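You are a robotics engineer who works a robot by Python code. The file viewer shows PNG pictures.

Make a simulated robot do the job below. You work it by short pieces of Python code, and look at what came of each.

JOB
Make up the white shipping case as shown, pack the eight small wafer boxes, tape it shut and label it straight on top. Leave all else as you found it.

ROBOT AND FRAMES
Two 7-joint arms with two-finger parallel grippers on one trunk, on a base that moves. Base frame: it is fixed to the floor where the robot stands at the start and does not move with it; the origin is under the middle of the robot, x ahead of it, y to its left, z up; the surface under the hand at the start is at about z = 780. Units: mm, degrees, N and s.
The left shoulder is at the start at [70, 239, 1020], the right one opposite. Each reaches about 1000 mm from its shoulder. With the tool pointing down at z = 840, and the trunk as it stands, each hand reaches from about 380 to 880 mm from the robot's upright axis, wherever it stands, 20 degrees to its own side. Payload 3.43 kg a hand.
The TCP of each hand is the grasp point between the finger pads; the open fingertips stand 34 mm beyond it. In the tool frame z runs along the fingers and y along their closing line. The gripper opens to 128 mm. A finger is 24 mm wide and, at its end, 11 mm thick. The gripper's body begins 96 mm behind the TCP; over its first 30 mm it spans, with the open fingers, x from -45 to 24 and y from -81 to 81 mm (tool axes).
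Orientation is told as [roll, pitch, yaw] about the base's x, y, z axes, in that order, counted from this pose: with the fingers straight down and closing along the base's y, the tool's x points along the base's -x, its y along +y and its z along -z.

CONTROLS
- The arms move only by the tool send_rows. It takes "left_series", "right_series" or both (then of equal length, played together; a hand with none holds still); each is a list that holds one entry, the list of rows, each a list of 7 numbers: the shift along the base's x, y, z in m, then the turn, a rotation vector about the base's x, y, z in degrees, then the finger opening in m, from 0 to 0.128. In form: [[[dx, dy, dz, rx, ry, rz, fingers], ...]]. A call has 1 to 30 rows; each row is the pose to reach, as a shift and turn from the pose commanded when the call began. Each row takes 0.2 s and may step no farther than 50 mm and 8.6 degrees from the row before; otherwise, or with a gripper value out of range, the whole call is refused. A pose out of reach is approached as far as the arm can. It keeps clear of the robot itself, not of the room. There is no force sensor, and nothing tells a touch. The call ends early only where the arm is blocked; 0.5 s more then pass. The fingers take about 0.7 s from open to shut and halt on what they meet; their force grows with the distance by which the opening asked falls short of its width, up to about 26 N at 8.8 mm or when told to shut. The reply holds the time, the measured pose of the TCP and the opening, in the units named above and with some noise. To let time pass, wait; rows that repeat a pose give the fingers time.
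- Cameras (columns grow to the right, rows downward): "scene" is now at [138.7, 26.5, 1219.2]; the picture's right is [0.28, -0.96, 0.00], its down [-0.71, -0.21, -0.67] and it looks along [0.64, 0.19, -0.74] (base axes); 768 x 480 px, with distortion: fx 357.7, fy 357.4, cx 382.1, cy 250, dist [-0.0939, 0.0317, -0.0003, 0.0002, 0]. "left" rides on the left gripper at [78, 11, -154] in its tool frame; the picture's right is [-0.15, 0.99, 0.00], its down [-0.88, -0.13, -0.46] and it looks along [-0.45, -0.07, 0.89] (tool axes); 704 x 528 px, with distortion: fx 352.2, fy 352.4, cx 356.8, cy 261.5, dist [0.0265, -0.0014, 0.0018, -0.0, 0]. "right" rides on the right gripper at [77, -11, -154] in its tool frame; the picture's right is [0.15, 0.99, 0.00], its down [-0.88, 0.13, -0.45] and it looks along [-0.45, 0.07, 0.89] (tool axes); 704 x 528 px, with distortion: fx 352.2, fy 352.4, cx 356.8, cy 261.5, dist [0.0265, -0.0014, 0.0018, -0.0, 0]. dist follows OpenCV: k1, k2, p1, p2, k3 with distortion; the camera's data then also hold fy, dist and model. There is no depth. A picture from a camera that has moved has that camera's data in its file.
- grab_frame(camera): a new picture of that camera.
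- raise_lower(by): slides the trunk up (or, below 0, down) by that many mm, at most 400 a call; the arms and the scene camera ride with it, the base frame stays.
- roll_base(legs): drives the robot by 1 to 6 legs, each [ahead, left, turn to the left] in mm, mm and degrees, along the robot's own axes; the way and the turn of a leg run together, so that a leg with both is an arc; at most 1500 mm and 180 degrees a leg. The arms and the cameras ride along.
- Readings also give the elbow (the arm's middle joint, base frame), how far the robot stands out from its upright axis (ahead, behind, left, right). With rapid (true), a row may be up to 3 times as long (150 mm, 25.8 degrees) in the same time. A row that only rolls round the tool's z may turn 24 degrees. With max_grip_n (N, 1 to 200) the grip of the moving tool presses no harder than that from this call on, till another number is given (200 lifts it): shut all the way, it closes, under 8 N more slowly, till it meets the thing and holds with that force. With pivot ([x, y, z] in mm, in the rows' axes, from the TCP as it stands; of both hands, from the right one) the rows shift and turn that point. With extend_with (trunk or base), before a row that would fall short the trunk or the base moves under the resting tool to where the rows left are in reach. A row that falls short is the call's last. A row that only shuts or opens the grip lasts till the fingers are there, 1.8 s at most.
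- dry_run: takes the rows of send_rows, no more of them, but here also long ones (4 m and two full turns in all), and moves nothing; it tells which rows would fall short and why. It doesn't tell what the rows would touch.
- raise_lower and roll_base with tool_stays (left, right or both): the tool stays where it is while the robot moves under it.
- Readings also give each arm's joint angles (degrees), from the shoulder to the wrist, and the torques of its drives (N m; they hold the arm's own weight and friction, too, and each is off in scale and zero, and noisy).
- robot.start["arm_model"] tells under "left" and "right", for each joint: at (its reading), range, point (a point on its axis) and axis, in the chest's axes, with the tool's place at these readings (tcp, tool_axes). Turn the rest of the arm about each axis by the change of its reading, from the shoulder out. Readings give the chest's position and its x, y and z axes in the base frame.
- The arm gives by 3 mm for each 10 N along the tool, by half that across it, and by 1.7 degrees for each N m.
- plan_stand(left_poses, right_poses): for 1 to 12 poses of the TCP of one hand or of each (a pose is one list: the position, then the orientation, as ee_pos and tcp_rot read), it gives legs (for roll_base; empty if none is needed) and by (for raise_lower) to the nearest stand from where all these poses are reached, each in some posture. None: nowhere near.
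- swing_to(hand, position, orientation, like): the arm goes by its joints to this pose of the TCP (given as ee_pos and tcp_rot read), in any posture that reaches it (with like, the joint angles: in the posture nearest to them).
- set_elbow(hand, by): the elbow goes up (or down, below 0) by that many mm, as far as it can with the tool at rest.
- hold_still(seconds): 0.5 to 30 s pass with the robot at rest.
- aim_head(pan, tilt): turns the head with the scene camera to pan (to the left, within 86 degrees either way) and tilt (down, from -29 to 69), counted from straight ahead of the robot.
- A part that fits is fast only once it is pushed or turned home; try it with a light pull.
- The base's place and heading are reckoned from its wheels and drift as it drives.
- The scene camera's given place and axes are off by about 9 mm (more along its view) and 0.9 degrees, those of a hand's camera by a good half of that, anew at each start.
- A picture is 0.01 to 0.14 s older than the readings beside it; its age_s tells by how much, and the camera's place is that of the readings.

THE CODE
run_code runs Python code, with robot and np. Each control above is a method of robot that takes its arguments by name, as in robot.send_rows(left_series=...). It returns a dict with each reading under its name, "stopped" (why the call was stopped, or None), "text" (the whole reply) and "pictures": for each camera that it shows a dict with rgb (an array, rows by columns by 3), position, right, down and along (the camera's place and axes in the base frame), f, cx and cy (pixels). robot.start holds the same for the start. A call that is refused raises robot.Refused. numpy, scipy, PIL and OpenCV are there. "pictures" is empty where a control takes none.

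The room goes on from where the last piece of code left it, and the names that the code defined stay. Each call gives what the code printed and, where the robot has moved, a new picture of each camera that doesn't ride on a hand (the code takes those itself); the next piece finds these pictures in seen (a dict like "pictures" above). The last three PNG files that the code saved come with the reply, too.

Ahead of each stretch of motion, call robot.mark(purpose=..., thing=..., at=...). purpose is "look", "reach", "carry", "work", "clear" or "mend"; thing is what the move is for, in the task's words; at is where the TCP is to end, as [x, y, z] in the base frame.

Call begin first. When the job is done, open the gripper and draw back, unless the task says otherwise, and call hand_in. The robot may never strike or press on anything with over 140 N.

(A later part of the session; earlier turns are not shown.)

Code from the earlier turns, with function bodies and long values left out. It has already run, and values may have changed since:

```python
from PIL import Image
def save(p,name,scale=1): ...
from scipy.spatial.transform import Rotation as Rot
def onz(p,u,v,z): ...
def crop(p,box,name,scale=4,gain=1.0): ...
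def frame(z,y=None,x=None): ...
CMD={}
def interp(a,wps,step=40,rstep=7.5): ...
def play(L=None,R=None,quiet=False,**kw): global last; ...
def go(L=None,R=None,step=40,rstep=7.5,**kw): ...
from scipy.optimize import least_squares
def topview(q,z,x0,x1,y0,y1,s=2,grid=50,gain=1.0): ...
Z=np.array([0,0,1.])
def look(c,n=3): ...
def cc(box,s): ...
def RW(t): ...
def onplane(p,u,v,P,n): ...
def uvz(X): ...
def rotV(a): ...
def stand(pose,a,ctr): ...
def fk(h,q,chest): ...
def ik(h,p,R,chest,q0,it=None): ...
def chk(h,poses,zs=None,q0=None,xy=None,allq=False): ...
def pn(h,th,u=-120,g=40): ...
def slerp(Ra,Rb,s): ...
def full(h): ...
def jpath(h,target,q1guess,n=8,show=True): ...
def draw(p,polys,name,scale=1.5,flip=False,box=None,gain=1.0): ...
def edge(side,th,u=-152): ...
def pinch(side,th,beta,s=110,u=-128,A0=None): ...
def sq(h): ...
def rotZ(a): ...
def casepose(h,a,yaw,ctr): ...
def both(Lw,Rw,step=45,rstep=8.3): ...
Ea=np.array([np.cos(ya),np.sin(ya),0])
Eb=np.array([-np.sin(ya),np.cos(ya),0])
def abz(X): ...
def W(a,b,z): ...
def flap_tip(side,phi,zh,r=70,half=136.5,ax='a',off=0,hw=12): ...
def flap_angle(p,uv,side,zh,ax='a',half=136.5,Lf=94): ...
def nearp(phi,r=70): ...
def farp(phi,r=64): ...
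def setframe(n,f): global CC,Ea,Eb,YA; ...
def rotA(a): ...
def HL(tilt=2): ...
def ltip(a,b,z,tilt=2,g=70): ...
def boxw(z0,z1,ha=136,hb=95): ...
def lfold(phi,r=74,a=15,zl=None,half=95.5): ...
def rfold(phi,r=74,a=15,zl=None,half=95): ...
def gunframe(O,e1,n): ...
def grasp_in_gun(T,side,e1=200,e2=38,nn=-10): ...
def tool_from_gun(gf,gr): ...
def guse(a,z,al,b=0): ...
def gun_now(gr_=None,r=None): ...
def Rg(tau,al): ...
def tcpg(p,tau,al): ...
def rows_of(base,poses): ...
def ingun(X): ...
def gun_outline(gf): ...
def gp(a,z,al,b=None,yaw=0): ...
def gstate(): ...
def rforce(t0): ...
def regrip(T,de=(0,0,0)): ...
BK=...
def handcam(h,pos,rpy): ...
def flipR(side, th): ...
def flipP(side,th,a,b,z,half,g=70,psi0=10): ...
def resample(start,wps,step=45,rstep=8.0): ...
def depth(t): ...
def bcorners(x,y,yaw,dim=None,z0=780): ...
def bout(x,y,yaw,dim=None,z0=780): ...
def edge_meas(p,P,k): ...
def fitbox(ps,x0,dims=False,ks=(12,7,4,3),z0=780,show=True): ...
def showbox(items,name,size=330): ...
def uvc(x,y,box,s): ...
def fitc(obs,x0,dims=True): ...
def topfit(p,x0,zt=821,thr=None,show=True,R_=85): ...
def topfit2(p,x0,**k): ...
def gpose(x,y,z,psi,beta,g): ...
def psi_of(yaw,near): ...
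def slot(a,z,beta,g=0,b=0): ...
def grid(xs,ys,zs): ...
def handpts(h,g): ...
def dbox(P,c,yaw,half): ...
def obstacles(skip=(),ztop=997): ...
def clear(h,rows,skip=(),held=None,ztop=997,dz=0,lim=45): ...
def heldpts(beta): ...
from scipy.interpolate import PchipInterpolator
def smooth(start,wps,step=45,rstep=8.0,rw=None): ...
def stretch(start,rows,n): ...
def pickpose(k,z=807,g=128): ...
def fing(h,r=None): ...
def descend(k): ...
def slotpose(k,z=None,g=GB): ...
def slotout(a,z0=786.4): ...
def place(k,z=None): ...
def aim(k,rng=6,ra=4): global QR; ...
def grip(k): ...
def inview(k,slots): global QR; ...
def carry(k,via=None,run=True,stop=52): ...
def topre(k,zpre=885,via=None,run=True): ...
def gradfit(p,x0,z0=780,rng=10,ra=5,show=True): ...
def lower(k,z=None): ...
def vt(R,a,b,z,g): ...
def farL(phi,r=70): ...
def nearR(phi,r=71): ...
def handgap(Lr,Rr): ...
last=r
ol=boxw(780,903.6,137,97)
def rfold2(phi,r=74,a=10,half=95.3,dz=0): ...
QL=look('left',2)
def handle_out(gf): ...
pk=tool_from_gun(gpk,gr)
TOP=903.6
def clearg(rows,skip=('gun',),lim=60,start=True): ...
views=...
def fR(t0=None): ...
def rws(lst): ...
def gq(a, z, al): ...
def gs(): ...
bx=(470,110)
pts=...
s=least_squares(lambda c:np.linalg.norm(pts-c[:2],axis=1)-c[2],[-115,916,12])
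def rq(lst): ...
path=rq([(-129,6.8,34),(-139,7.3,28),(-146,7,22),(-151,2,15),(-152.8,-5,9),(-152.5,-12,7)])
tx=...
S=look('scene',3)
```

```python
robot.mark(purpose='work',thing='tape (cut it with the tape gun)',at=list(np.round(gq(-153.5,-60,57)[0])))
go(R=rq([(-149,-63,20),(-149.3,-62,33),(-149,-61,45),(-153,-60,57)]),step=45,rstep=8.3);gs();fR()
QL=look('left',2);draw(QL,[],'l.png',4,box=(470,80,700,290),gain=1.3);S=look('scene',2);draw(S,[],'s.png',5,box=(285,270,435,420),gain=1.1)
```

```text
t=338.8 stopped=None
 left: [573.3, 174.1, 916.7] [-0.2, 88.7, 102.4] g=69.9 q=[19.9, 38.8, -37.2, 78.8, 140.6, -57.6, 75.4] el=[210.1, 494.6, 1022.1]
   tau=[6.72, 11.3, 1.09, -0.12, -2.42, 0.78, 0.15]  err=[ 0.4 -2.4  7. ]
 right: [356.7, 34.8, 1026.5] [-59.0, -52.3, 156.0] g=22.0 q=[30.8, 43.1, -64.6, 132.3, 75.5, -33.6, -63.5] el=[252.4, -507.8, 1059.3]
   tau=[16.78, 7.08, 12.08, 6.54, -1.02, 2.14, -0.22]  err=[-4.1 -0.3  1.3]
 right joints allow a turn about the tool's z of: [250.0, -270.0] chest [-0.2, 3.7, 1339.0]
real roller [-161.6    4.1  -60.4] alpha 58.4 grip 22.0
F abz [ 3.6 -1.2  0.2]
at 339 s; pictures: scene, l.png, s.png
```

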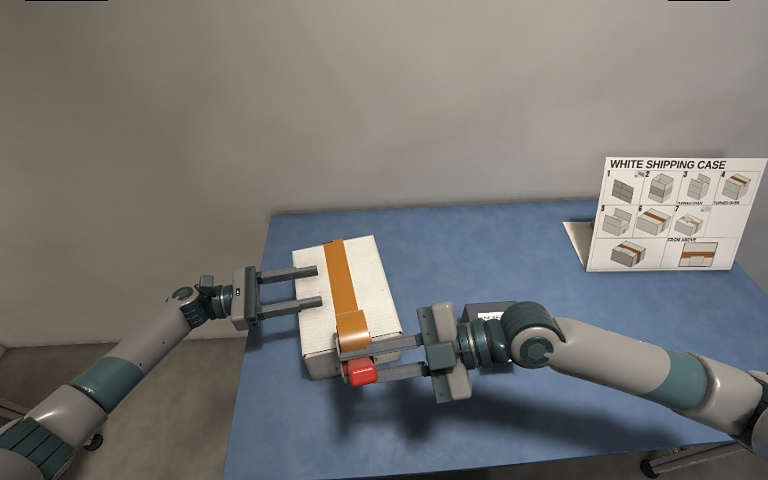

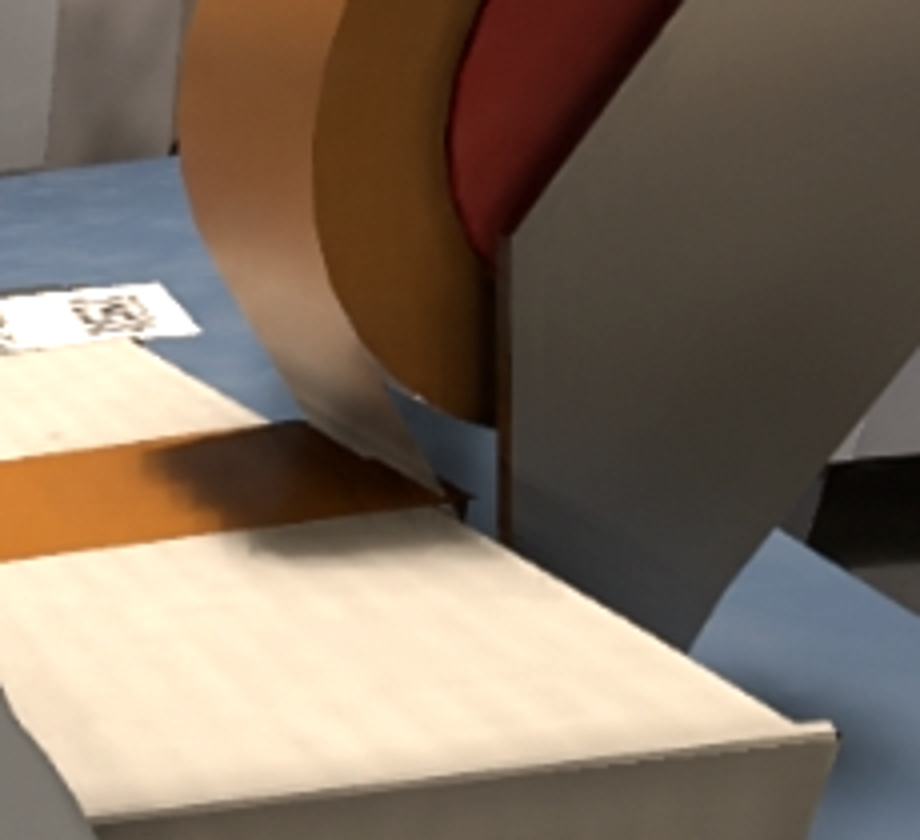

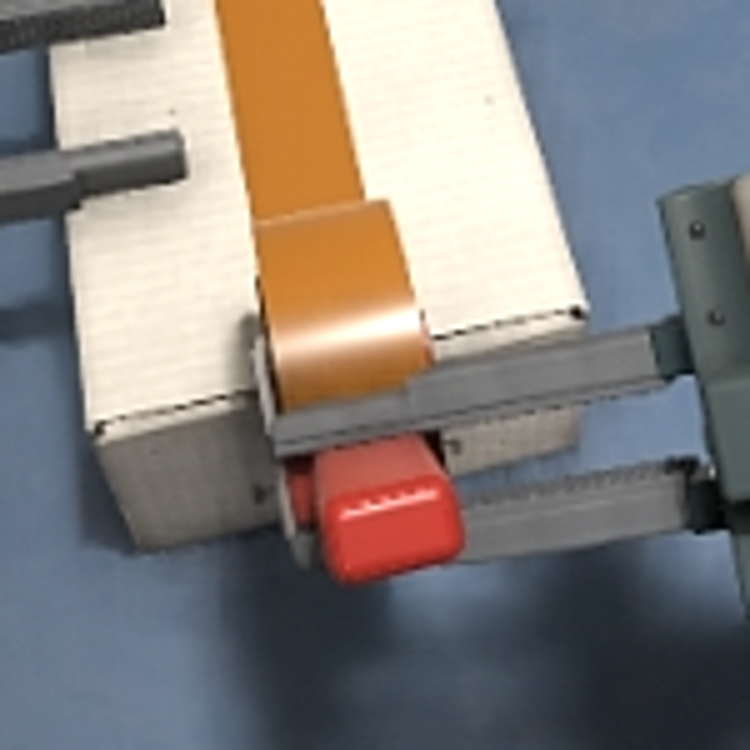

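```python
robot.mark(purpose='carry',thing='tape gun',at=list(np.round(pk[0])))
w=[gq(-175,-58,60),gp(-188,TOP-20,66,-15),gp(-188,TOP+28,72,-50)]
rows=smooth(CMD['right'],w,40,8);tx=robot.dry_run(right_series=[rows_of(CMD['right'],rows)])['text'];print(tx);clearg(rows)
if 'every' in tx:
    play(None,rows);gs()
    QL=look('left',3);draw(QL,[],'l.png',4,box=(470,60,700,290),gain=1.3);S=look('scene',3);draw(S,[],'s.png',5,box=(280,220,450,420),gain=1.1)
```

```text
every row is in reach
4 rows {'gun-table': (53, [360, 35, 1025]), 'gun-case': (-11, [360, 35, 1025])}
t=340.2 stopped=None
 left: [573.3, 174.1, 916.7] [0.3, 88.7, 103.0] g=69.9 q=[19.8, 38.8, -37.1, 79.1, 140.6, -57.5, 75.4] el=[212.1, 497.4, 1022.6]
   tau=[6.85, 11.62, 1.18, -0.59, -2.66, 1.24, 0.25]  err=[ 0.4 -2.4  7. ]
 right: [389.7, -9.4, 1122.9] [-41.6, -62.1, 140.6] g=22.1 q=[42.6, 47.8, -56.9, 134.8, 94.7, -42.7, -50.4] el=[290.4, -534.4, 1122.4]
   tau=[16.17, 7.13, 11.32, 7.04, 0.68, 1.21, 0.52]  err=[-1.3 -0.1 -0.2]
 right joints allow a turn about the tool's z of: [280.0, -120.0] chest [0.6, 3.5, 1337.0]
real roller [-183.9  -46.6   24.1] alpha 71.9 grip 22.1
at 340 s; pictures: scene, l.png, s.png
```

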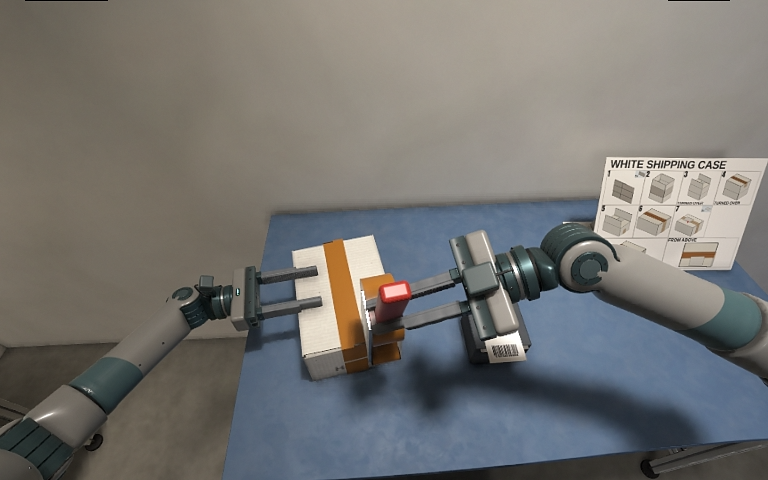

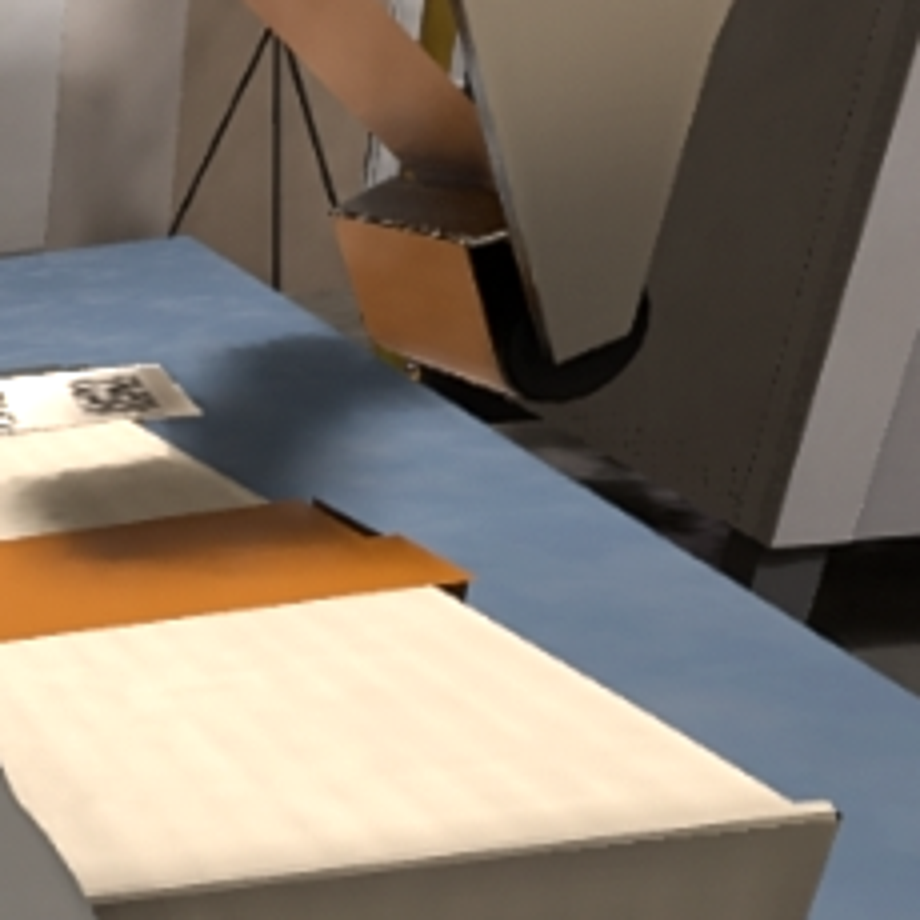

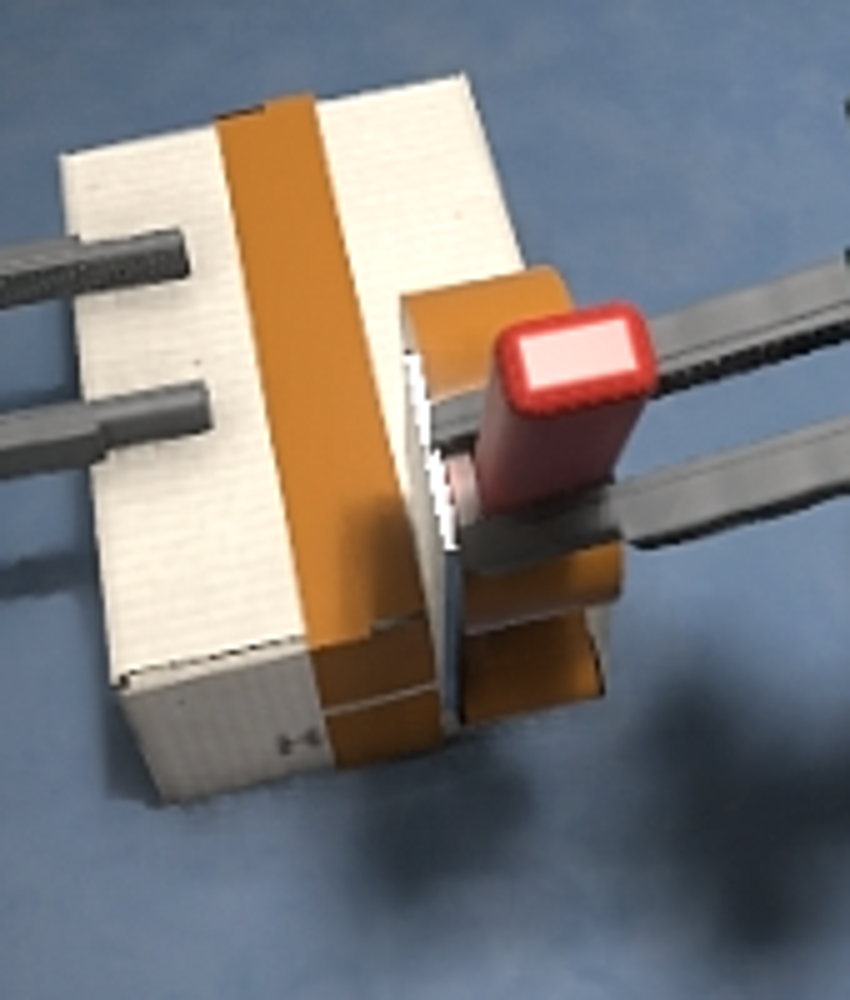

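```python
pdn=(np.array([495.6,-582.2,816.0])+[1.0,3.0,2.3],pk[1],0)
p0=CMD['right']
w=[(np.array([420,-130,1125.]),None,None),(np.array([490,-260,1110.]),BK[1][1],0),(np.array([545,-420,1040.]),BK[2][1],0),(np.array([520,-520,965.]),BK[3][1],0),(pdn[0]+[0,0,70],pk[1],0),(pdn[0]+[0,0,22],pk[1],0)]
Rrows=smooth(p0,w,45,8.2);clearg(Rrows,lim=70)
RLv=rotA(52)*frame(-Eb,x=Z);print(RLv.apply([0,0,1]))
lk=(W(235,115,985),RLv,0)
p0=CMD['left'];Lrows=smooth(p0,[(p0[0]+[0,0,35],p0[1],None),(W(110,105,990),None,None),lk]);clear('left',Lrows[1:],ztop=904,dz=1)
chk('left',Lrows[::3]+[lk]);print(len(Lrows),len(Rrows))
Lrows=stretch(CMD['left'],Lrows,len(Lrows)+3)
Lrows+= [Lrows[-1]]*(len(Rrows)-len(Lrows))
print(robot.dry_run(left_series=[rows_of(CMD['left'],Lrows[:30])],right_series=[rows_of(CMD['right'],Rrows[:30])])['text'])
```

```text
28 rows {'gun-disp': (67, [502, -565, 919]), 'gun-table': (22, [496, -579, 840]), 'gun-sheet': (51, [531, -485, 995]), 'gun-case': (43, [390, -9, 1123]), 'hand-table': (24, [496, -579, 840]), 'hand-sheet': (44, [518, -523, 961])}
[ 0.14 -0.6  -0.79]
left 7 rows {}
left 1337.0 ['35', '52', '44', '43'] [ 67.  32. -64.  48. 103. -72. 108.] [ 421.  444. 1203.]
8 28
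every row is in reach
at 340 s; pictures: scene
```

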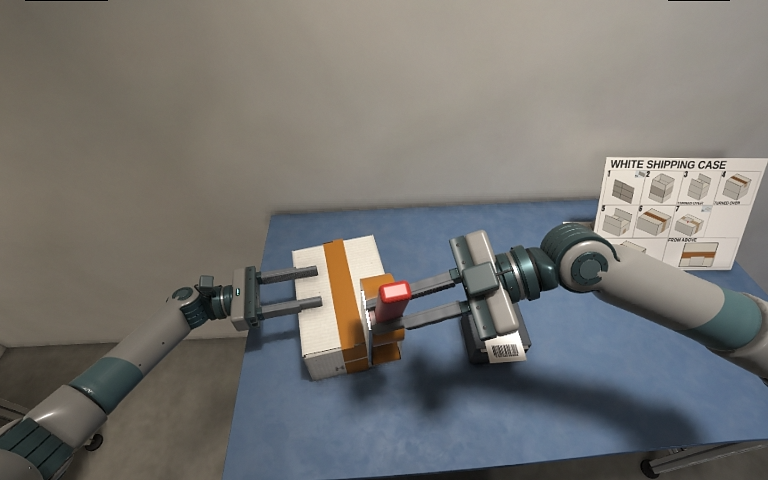

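```python
robot.mark(purpose='carry',thing='tape gun',at=list(np.round(pdn[0])))
play(Lrows,Rrows)
S=look('scene',4);QL=look('left',3);QR=look('right',1)
draw(QL,[],'l.png',1.5,gain=1.3);draw(S,ol[1:],'s.png',5,box=(275,220,435,400));draw(QR,gun_outline(gun_now()),'r.png',.9,gain=1.2)
```

```text
t=347.7 stopped=None
 left: [788.0, 257.7, 985.5] [0.1, 37.9, 103.1] g=0.0 q=[67.6, 33.4, -66.5, 51.1, 104.4, -70.5, 110.0] el=[415.5, 452.5, 1206.0]
   tau=[27.53, 4.58, 7.9, 2.67, 0.74, 0.18, 0.19]  err=[ 1.1 -1.7  0.5]
 right: [496.5, -578.6, 836.5] [-0.1, 21.7, -76.4] g=22.1 q=[50.0, 68.3, -77.5, 67.2, 108.7, -68.8, 65.1] el=[217.9, -622.1, 1222.4]
   tau=[15.93, 18.14, 11.46, 2.07, 1.11, -0.84, 0.7]  err=[-0.1  0.6 -3.8]
 left joints allow a turn about the tool's z of: [280.0, -60.0] | right joints allow a turn about the tool's z of: [110.0, -230.0] chest [4.6, 2.9, 1338.8]
at 348 s; pictures: scene, l.png, s.png, r.png
```

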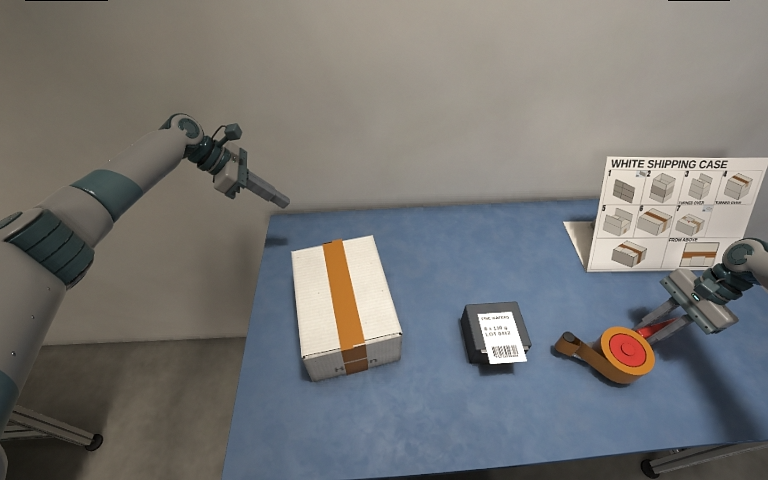

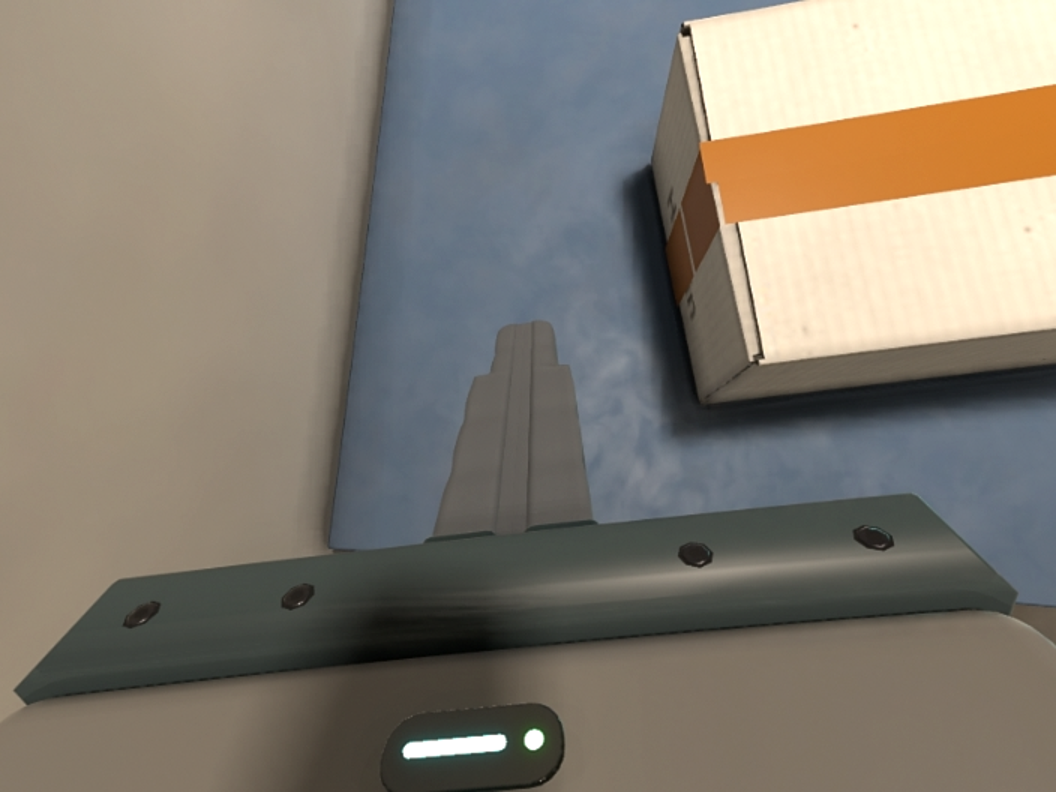

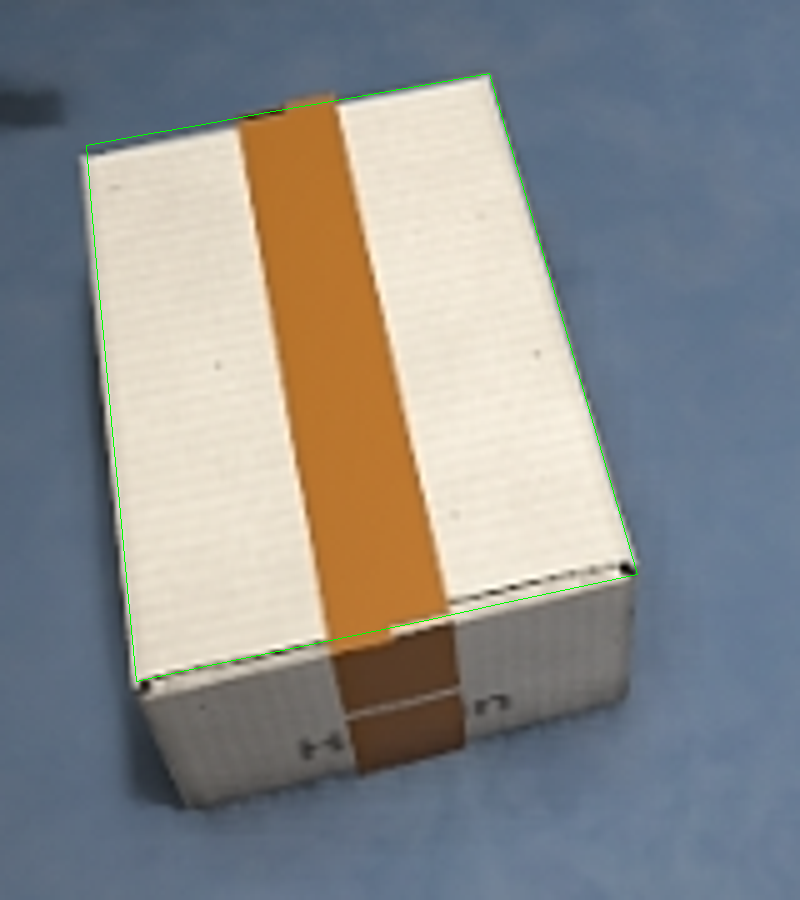

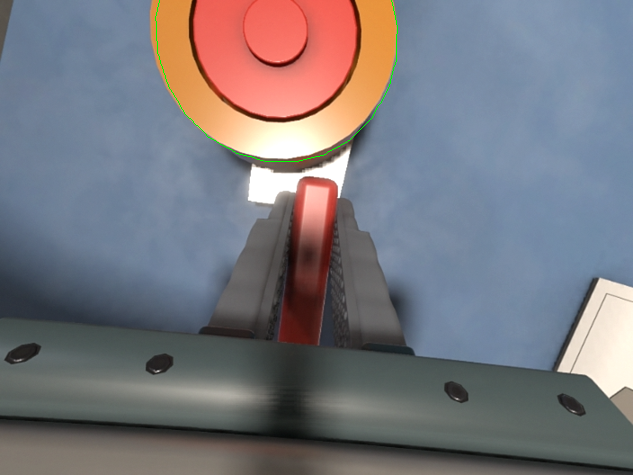

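```python
go(R=[(pdn[0]+[0,0,6],pk[1],0,1),(pdn[0]+[0,0,-1],pk[1],0,1)],quiet=True);print(last['right_ee_pos'])
robot.mark(purpose='clear',thing='tape gun',at=list(np.round(pdn[0]+[0,10,90])))
go(R=[(None,None,50,1),(pdn[0]+[0,0,45],pk[1],50),(pdn[0]+[-4,10,90],pk[1],50)],step=46)
S=look('scene',6);crop(S,(450,290,550,380),'s.png',10,1.0);QR=look('right',2);save(QR,'r.png')
topview(S,854.5,400,600,-330,-150,s=5,grid=25).save('t.png')
```

```text
[496.1, -578.9, 816.7]
t=350.3 stopped=None
 left: [787.9, 257.8, 985.4] [0.3, 37.9, 103.2] g=0.0 q=[67.6, 33.3, -66.5, 50.9, 104.4, -70.5, 110.0] el=[420.4, 454.7, 1206.6]
   tau=[28.47, 4.59, 7.79, 3.16, 0.64, 0.3, 0.26]  err=[ 1.  -1.6  0.4]
 right: [491.6, -568.8, 905.8] [-0.1, 21.8, -76.3] g=50.0 q=[53.3, 73.7, -74.6, 77.2, 106.8, -73.5, 72.2] el=[199.3, -636.5, 1255.3]
   tau=[13.97, 14.79, 11.15, 1.9, 0.49, -0.54, 0.66]  err=[-1.   0.4 -2.5]
 right joints allow a turn about the tool's z of: [100.0, -240.0] chest [4.2, 3.2, 1338.8]
at 350 s; pictures: scene, s.png, r.png, t.png
```

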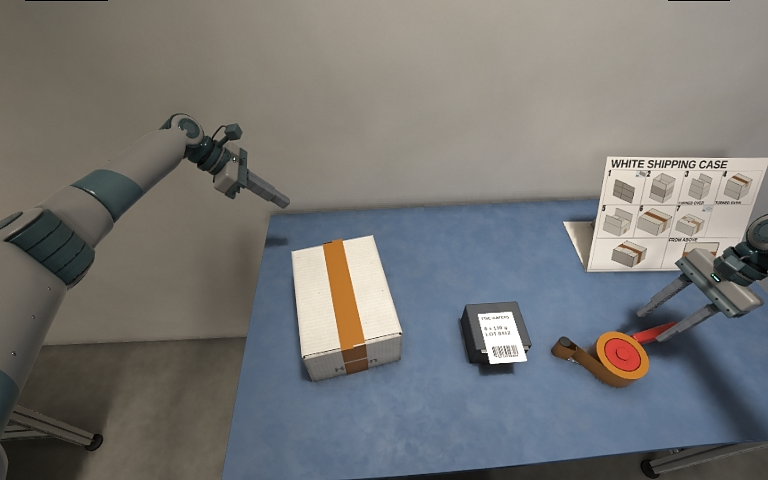

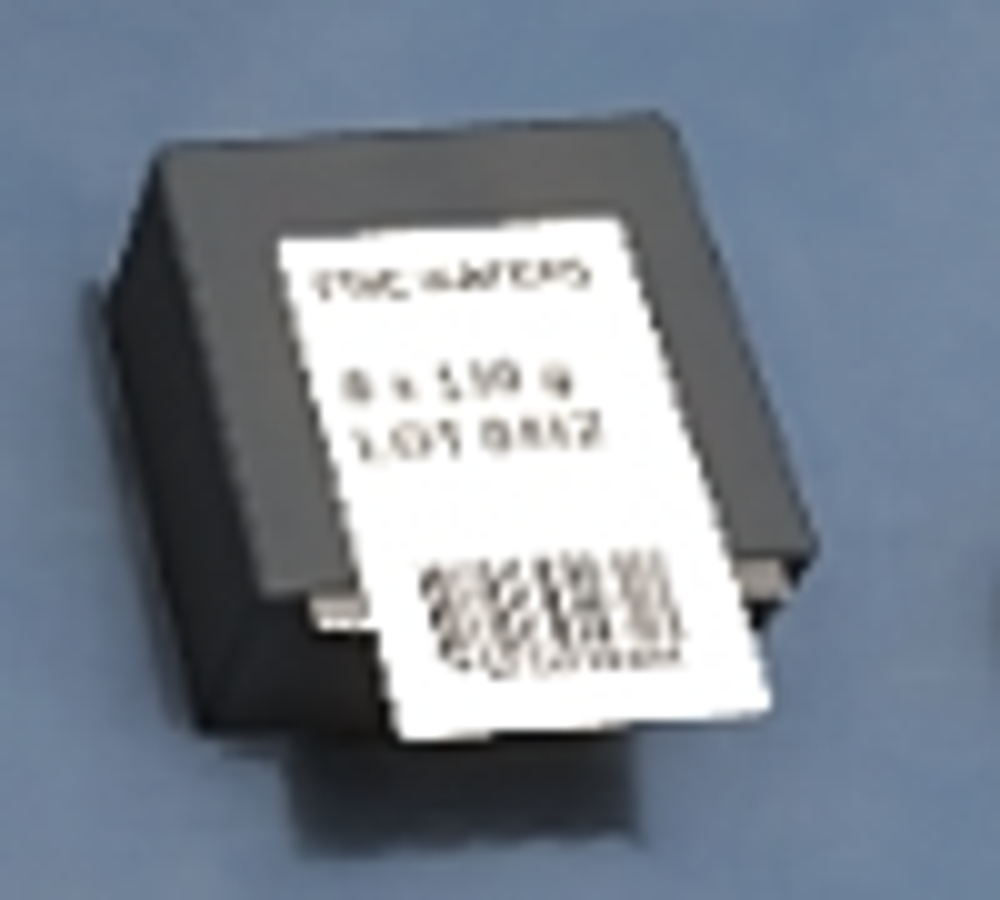

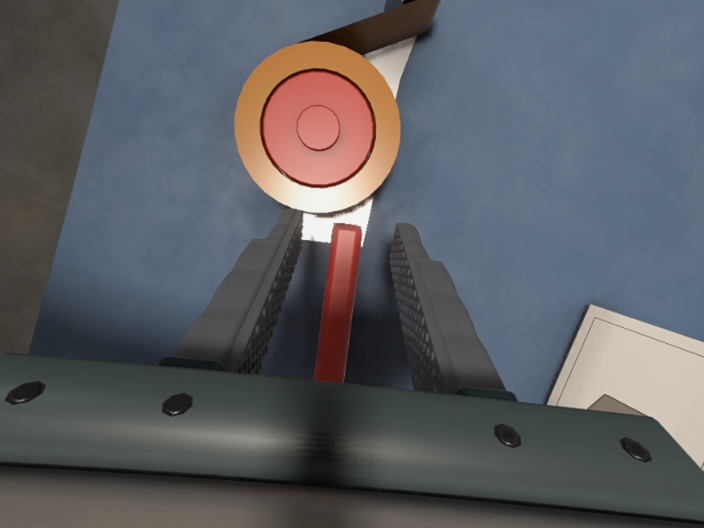

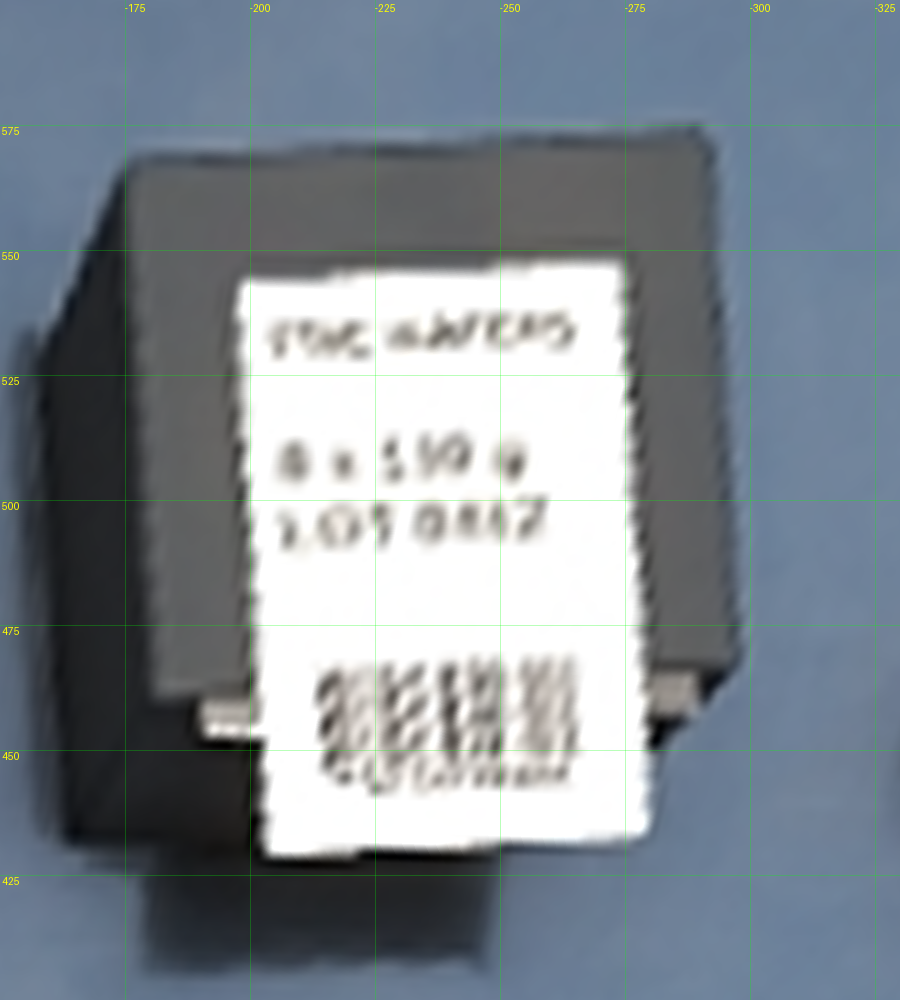

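```python
LY=2.7;Lu=np.array([np.cos(np.radians(LY)),np.sin(np.radians(LY)),0]);Lv=np.cross(Z,Lu);LN=np.array([430.8,-241.2,854.5])  # middle of the near edge
def labR(u,tilt,side=1):
    v=np.cross(Z,u);t=np.radians(tilt);return frame(u*np.cos(t)-Z*np.sin(t),x=side*v)
def labpose(s,g,tilt=8,side=1,dz=0):
    R=labR(Lu,tilt,side);return (LN+Lu*s+[0,0,dz]-R.apply([0,0,34]),R,g)
def putpose(a,h,tilt,g=0,side=1,b=-50):
    R=labR(Ea,tilt,side);return (W(a,b,TOP+h)-R.apply([0,0,34]),R,g)
for side in (1,-1):
    ps=[labpose(-35,30,side=side),labpose(18,0,side=side),labpose(10,0,side=side,dz=90),putpose(-39,60,12,side=side),putpose(-39,20,12,side=side),putpose(-100,25,12,side=side)]
    for q0 in ([53,73,-74,77,106,-73,72],[0,50,-40,110,20,30,70*side]):
        chk('right',ps,q0=q0,allq=True)
```

```text
[ 362. -244.  859.] [-19.  46. -54. 119.  96.  60.  18.] [ -14. -527. 1033.] 25
    [ 415. -242.  859.] [-13.  45. -53. 117. 103.  56.  15.] [  18. -520. 1020.] 27
    [ 407. -242.  949.] [-13.  50. -53. 133. 112.  62.   2.] [  24. -550. 1047.] 11
    [524.  30. 971.] [ 13.  16. -64. 120. 134.  65. -29.] [ 181. -326.  933.] 24
    [524.  30. 931.] [ 12.  17. -65. 114. 130.  62. -23.] [ 172. -330.  932.] 30
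    [464.  17. 936.] [  6.  19. -68. 121. 125.  64. -23.] [ 128. -349.  928.] 23
right 1338.8 ['25', '27', '11', '24', '30', '23'] [  6.  19. -68. 121. 125.  64. -23.] [ 128. -349.  928.]
    [ 362. -244.  859.] [-30.  38. -37. 119.  92.  46.  16.] [ -80. -487. 1023.] 25
    [ 415. -242.  859.] [-22.  38. -39. 117. 100.  45.  12.] [ -37. -485. 1005.] 27
    [ 407. -242.  949.] [-21.  45. -42. 133. 112.  53.  -2.] [ -21. -525. 1033.] 11
    [524.  30. 971.] [  8.  13. -58. 120. 134.  61. -34.] [ 150. -308.  923.] 24
    [524.  30. 931.] [ 10.  16. -63. 114. 130.  60. -24.] [ 160. -325.  928.] 30
    [464.  17. 936.] [  5.  19. -67. 121. 125.  63. -24.] [ 122. -346.  927.] 23
right 1338.8 ['25', '27', '11', '24', '30', '23'] [  5.  19. -67. 121. 125.  63. -24.] [ 122. -346.  927.]
    [ 362. -244.  859.] [-42.   0.   3. 119. 134.  -7. 137.] [-192. -239.  999.] 23
    [ 415. -242.  859.] [-35.   4.  -1. 117. 132.   0. 140.] [-147. -269.  970.] 27
    [ 407. -242.  949.] [-37.  17. -10. 133. 135.  20. 143.] [-148. -358.  989.] 11
    [524.  30. 971.] [ -0.   7. -48. 120. 136.  51. 135.] [  91. -264.  911.] 24
    [524.  30. 931.] [ -3.   7. -47. 114. 131.  45. 140.] [  75. -265.  910.] 30
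    [464.  17. 936.] [-11.   8. -47. 121. 127.  45. 139.] [  13. -276.  915.] 23
right 1338.8 ['23', '27', '11', '24', '30', '23'] [-11.   8. -47. 121. 127.  45. 139.] [  13. -276.  915.]
    [ 362. -244.  859.] [  -4.   51.  -75.  119.  100.   73. -160.] [  60. -550. 1044.] 12
    [ 415. -242.  859.] [  27.   49. -108.  117.  113.   89. -154.] [ 201. -542. 1066.] 18
    [ 407. -242.  949.] [  40.   52. -120.  133.  116.   98. -161.] [ 242. -559. 1111.] 11
    [524.  30. 971.] [  62.   13. -121.  120.  153.  103. -162.] [ 437. -310. 1127.] 10
    [524.  30. 931.] [  58.   13. -122.  114.  150.  100. -160.] [ 422. -310. 1104.] 12
    [464.  17. 936.] [  54.   14. -124.  121.  144.  107. -164.] [ 403. -315. 1078.] 8
right 1338.8 ['12', '18', '11', '10', '12', '8'] [  54.   14. -124.  121.  144.  107. -164.] [ 403. -315. 1078.]
at 350 s; pictures: none, as the robot has not moved
```

```python
tg=labpose(-32,30)
J=jpath('right',tg,[-5,50,-70,119,98,68,20],n=6)
p0=CMD['right']
for nm,w in dict(a=[(np.array([440,-460,935.]),None,None),(np.array([365,-310,900.]),None,None),tg]).items():
    rows=smooth(p0,w,45,8.2);clear('right',rows,ztop=904);chk('right',rows[1::2]+[tg],allq=True)
    print(robot.dry_run(right_series=[rows_of(CMD['right'],rows)])['text'])
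```

```text
right target q [-10.  49. -66. 119.  99.  68.  19.] err 0.0 margin 25 elbow [  31. -543. 1039.]
   [ 519. -479.  831.] z [ 0.13  0.43 -0.9 ] x [-0.45  0.83  0.33]
   [ 520. -382.  785.] z [ 0.34  0.52 -0.78] x [-0.6   0.76  0.25]
   [ 502. -295.  774.] z [ 0.54  0.59 -0.6 ] x [-0.65  0.75  0.15]
   [ 469. -238.  792.] z [ 0.74  0.55 -0.39] x [-0.57  0.82  0.06]
   [ 425. -221.  825.] z [ 0.91  0.36 -0.22] x [-0.37  0.93  0.02]
right 11 rows {'disp': (31, [(365), (-244), (859)]), 'table': (15, [(365), (-244), (859)]), 'gun': (39, [(493), (-569), (908)])}
    [ 464. -509.  929.] [ 49.  85. -77. 103. 100. -48.  87.] [ 127. -662. 1299.] 41
    [ 435. -450.  935.] [ 44.  91. -82. 122.  63. -26. 121.] [  91. -667. 1323.] 22
    [ 397. -390.  925.] [  97.   94. -147.  135.    0.  -28.  172.] [  64. -666. 1310.] X27
    [ 368. -331.  907.] [  94.  100. -147.  143.  -11.  -31.  172.] [  17. -663. 1307.] X122
    [ 365. -272.  880.] [  93.  100. -147.  144.  -19.  -30.  172.] [  18. -663. 1308.] X224
    [ 365. -244.  859.] [  91.   94. -147.  144.  -23.  -34.  172.] [  61. -666. 1311.] X272
right 1338.8 ['41', '22', 'X27', 'X122', 'X224', 'X272'] [  91.   94. -147.  144.  -23.  -34.  172.] [  61. -666. 1311.]
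right hand would fall short: row 6, 7, 8, 9, 10, 11 (row 6: joint 7 at its end (1 is at the shoulder); short by 24.0 mm and 5.0 degrees; another posture of the arm reaches the last pose; with extend_with the robot looks for a place from which the rows are in reach)
at 350 s; pictures: scene
```

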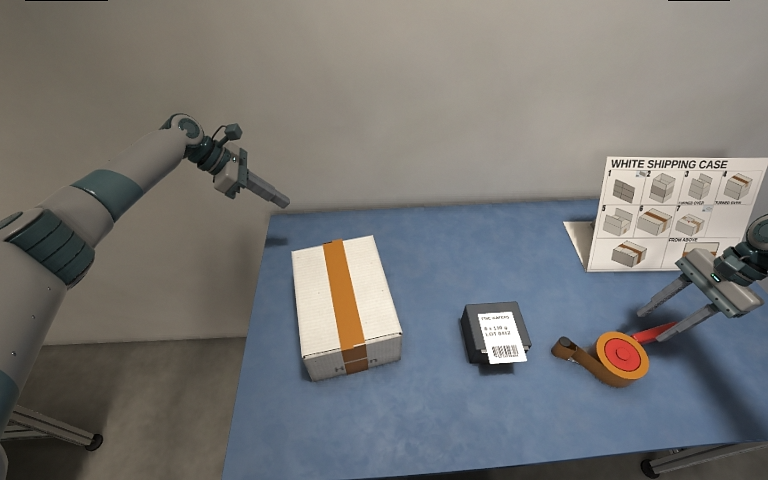

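```python
ch=np.array(last['chest position']);qa=np.array(last['right_joint angles'])
def jrows(qs,tg,n=40):
    t=np.linspace(0,1,len(qs));f=PchipInterpolator(t,np.array(qs));Pa=fk('right',qs[0],ch)[0];Pb=fk('right',qs[-1],ch)[0];out=[]
    for s in np.linspace(0,1,n+1)[1:-1]:
        P,Rm,_,_=fk('right',f(s),ch);out.append((P+(1-s)*(CMD['right'][0]-Pa)+s*(tg[0]-Pb),Rot.from_matrix(Rm),CMD['right'][2]+(tg[2]-CMD['right'][2])*s))
    return resample(CMD['right'],out+[tg],45,8.2)
qb=ik('right',tg[0],tg[1],ch,np.array([5,55,-80,119,100,72,20.]))[0];print(np.round(qb))
cands={}
for nm,dq in dict(a=[12,10,0,22,0,0,0],b=[15,14,-5,24,0,0,0],c=[20,5,0,28,0,0,0],d=[5,18,-8,22,0,0,0]).items():
    qm=(qa+qb)/2+np.array(dq);rows=jrows([qa,qm,qb],tg);cands[nm]=rows
    print(nm,np.round(qm),[[int(v) for v in x[0]] for x in rows[::3]]);clear('right',rows,ztop=904)
    print(robot.dry_run(right_series=[rows_of(CMD['right'],rows)])['text'][:200])
```

```text
[ -4.  51. -75. 119. 101.  73.  20.]
a [ 37.  72. -75. 120. 104.  -0.  46.] [[507, -535, 908], [529, -410, 919], [517, -287, 952], [518, -239, 982], [501, -239, 948], [403, -241, 877]]
right 17 rows {'disp': (-7, [(403), (-241), (878)]), 'table': (15, [(365), (-244), (859)]), 'gun': (34, [(523), (-475), (911)])}
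every row is in reach
b [ 40.  76. -80. 122. 104.  -0.  46.] [[503, -536, 908], [511, -418, 916], [491, -298, 948], [499, -261, 979], [488, -251, 951], [401, -242, 880]]
right 17 rows {'disp': (-5, [(402), (-242), (880)]), 'table': (15, [(365), (-244), (859)]), 'gun': (33, [(510), (-501), (909)])}
every row is in reach
c [ 45.  67. -75. 126. 104.  -0.  46.] [[508, -530, 911], [534, -403, 933], [528, -278, 978], [511, -174, 1045], [535, -152, 1083], [507, -180, 1010], [430, -219, 912]]
right 21 rows {'disp': (-1, [(398), (-232), (884)]), 'table': (15, [(365), (-244), (859)]), 'gun': (38, [(508), (-531), (911)])}
every row is in reach
d [ 30.  80. -83. 120. 104.  -0.  46.] [[482, -538, 893], [441, -415, 871], [407, -312, 885], [417, -303, 877], [398, -258, 867]]
right 15 rows {'disp': (-10, [(416), (-288), (874)]), 'table': (15, [(365), (-244), (859)]), 'gun': (-8, [(438), (-406), (872)])}
every row is in reach
at 350 s; pictures: scene
```

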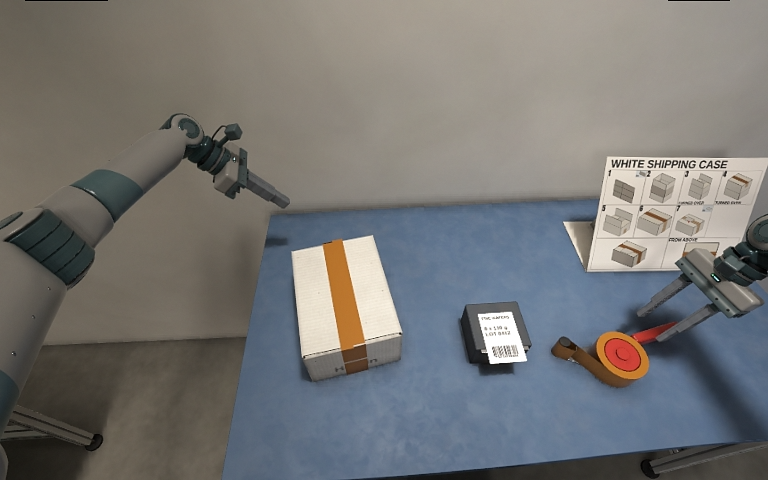

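```python
tg=labpose(-36,30)
qm=(qa+qb)/2+np.array([13,16,-6,25,0,0,0]);Pm,Rm,_,_=fk('right',qm,ch);print(np.round(Pm),np.round(Rm[:,2],2))
r1=jrows([qa,qm,qb],tg);k=int(np.argmin([np.linalg.norm(x[0]-Pm) for x in r1]));print(k,[int(v) for v in r1[k][0]])
w=[(x[0]+[0,0,6],x[1],x[2]) for x in r1[1:k+1:2]]+[(np.array([415,-262,935.]),None,None),(np.array([366,-246,892.]),None,None),tg]
rows=smooth(CMD['right'],w,45,8.2);clear('right',rows,ztop=904);print([[int(v) for v in x[0]] for x in rows])
chk('right',rows[1::2]+[tg],allq=True)
print(robot.dry_run(right_series=[rows_of(CMD['right'],rows)])['text'][:300])
```

```text
[ 469. -270.  964.] [ 0.53  0.71 -0.47]
8 [469, -270, 962]
right 15 rows {'disp': (28, [(391), (-254), (919)]), 'table': (17, [(361), (-244), (859)]), 'gun': (37, [(499), (-466), (915)])}
[[498, -533, 910], [501, -498, 913], [498, -455, 915], [493, -412, 919], [483, -368, 926], [473, -326, 937], [468, -291, 953], [460, -271, 961], [444, -266, 953], [421, -263, 939], [403, -258, 927], [384, -252, 914], [369, -247, 899], [363, -245, 881], [361, -244, 859]]
    [ 501. -498.  913.] [ 50.  76. -74.  91. 106. -61.  68.] [ 181. -645. 1260.] 53
    [ 493. -412.  919.] [ 46.  77. -73. 103. 105. -46.  63.] [ 168. -648. 1258.] 41
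    [ 473. -327.  938.] [ 41.  78. -73. 115. 103. -30.  57.] [ 156. -650. 1254.] 29
    [ 460. -271.  962.] [ 35.  79. -75. 124.  93.  -9.  60.] [ 144. -651. 1249.] 20
    [ 422. -263.  940.] [ 37.  78. -95. 131. 126.  26.  20.] [ 142. -649. 1239.] 13
    [ 385. -252.  915.] [ 20.  70. -93. 132. 115.  53.  19.] [ 132. -628. 1171.] 12
    [ 364. -245.  882.] [  4.  58. -84. 125. 105.  70.  19.] [  93. -582. 1084.] 19
    [ 361. -244.  859.] [ -6.  51. -73. 119. 100.  72.  20.] [  51. -548. 1043.] 25
right 1338.8 ['53', '41', '29', '20', '13', '12', '19', '25'] [ -6.  51. -73. 119. 100.  72.  20.] [  51. -548. 1043.]
every row is in reach
at 350 s; pictures: scene
```

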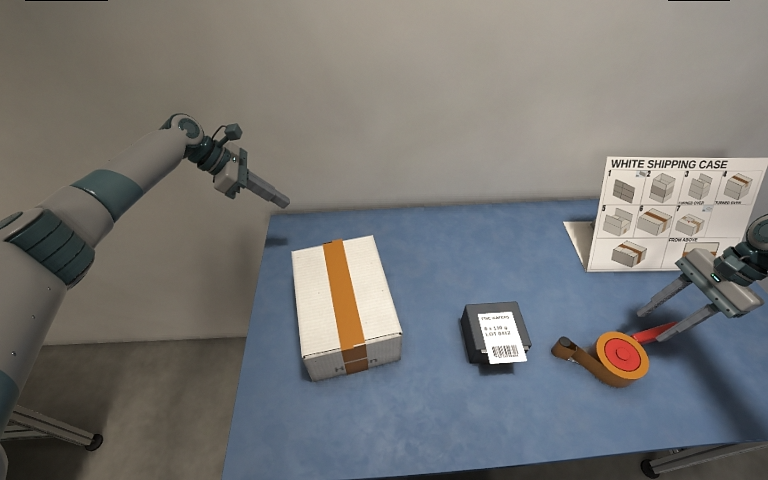

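```python
robot.mark(purpose='reach',thing='label',at=list(np.round(labpose(18,0)[0])))
rows[-1]=list(labpose(-36,30,dz=5))
play(None,rows)
def labout(N,u,tilt=0):
    v=np.cross(Z,u);t=np.radians(tilt);d=(u*np.cos(t)-Z*np.sin(t))*114.5
    return [[N+38*v,N+38*v+d,N-38*v+d,N-38*v,N+38*v]]
S=look('scene',3);QR=look('right',3)
def rot90(name,k=1): Image.open(name).rotate(90*k,expand=True).save(name)
draw(QR,labout(LN,Lu)+fing('right'),'r.png',1.4,gain=1.3);rot90('r.png',1)
```

```text
t=356.1 stopped=None
 left: [787.9, 259.2, 984.7] [0.2, 38.0, 103.1] g=0.0 q=[67.6, 33.0, -66.5, 50.1, 104.4, -70.6, 109.6] el=[420.2, 454.2, 1209.9]
   tau=[28.13, 4.26, 7.74, 2.94, 0.66, 0.24, 0.21]  err=[ 1.  -0.2 -0.3]
 right: [359.4, -243.8, 865.1] [81.9, -0.1, -87.2] g=30.2 q=[-42.7, 2.0, 1.8, 120.4, -34.5, 5.4, 126.6] el=[-200.0, -252.9, 998.3]
   tau=[-6.61, 1.34, 3.11, 10.02, 0.23, 0.31, 0.66]  err=[-1.8  0.7  0.9]
 right joints allow a turn about the tool's z of: [150.0, -100.0] chest [2.4, 4.6, 1337.6]
at 356 s; pictures: scene, r.png
```

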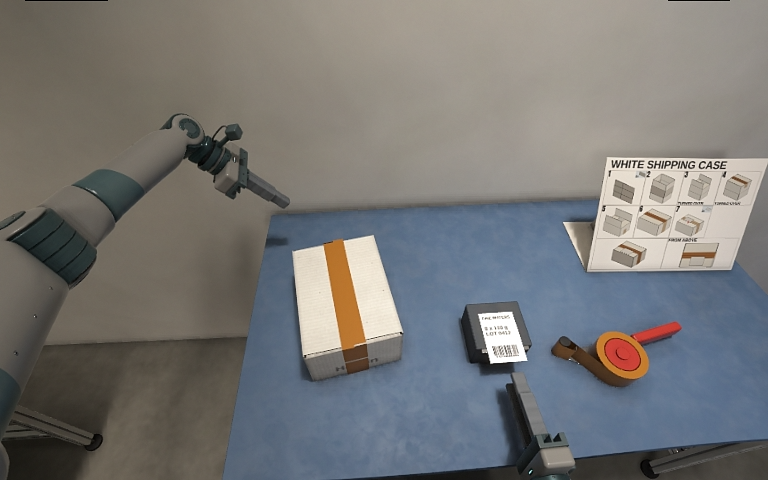

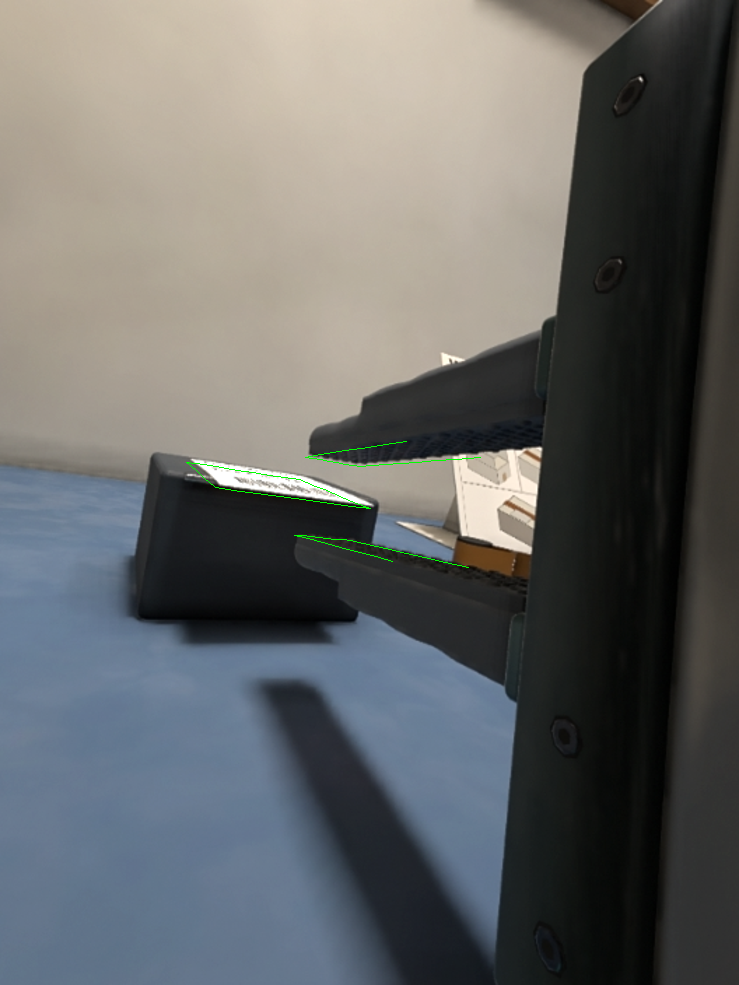

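```python
draw(QR,labout(LN,Lu),'r.png',6,box=(320,90,420,290),gain=1.4);rot90('r.png',1)
seq=[labpose(-10,26),labpose(18,24),labpose(18,0),labpose(12,0,dz=20),labpose(0,0,dz=70),putpose(-70,55,10,b=-150),putpose(-39,45,12),putpose(-39,20,12),putpose(-39,24,12,g=8),putpose(-90,30,12,g=8),putpose(-160,60,12,g=8)]
rows=resample(CMD['right'],seq,45,8);print(len(rows))
print(robot.dry_run(right_series=[rows_of(CMD['right'],rows)])['text'][:400])
chk('right',seq,allq=True)
```

```text
14
every row is in reach
    [ 387. -243.  859.] [-39.   4.   0. 118. -23.   2. 115.] [-172. -262.  983.] 26
    [ 415. -242.  859.] [-35.   4.  -1. 117. -23.  -1. 116.] [-147. -268.  968.] 27
    [ 415. -242.  859.] [-35.   4.  -1. 117. -23.  -1. 116.] [-147. -268.  968.] 27
    [ 409. -242.  879.] [-36.   6.  -2. 121. -28.  -4. 122.] [-156. -278.  974.] 23
    [ 397. -243.  929.] [-39.  10.  -4. 131. -33. -12. 128.] [-169. -309.  987.] 13
    [515. -74. 965.] [-12.  10. -29. 126. -29. -36. 120.] [   9. -293.  916.] 18
    [524.  30. 956.] [ -1.   7. -47. 118. -46. -49. 137.] [  85. -265.  910.] 26
    [524.  30. 931.] [ -3.   7. -46. 114. -48. -45. 139.] [  72. -262.  909.] 30
    [524.  30. 935.] [ -2.   7. -46. 115. -48. -46. 139.] [  75. -263.  909.] 29
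    [474.  19. 941.] [ -9.   8. -47. 121. -51. -46. 138.] [  26. -274.  912.] 23
    [406.   4. 971.] [-16.  11. -50. 131. -56. -49. 136.] [ -31. -293.  924.] 13
right 1337.6 ['26', '27', '27', '23', '13', '18', '26', '30', '29', '23', '13'] [-16.  11. -50. 131. -56. -49. 136.] [ -31. -293.  924.]
at 356 s; pictures: scene, r.png
```

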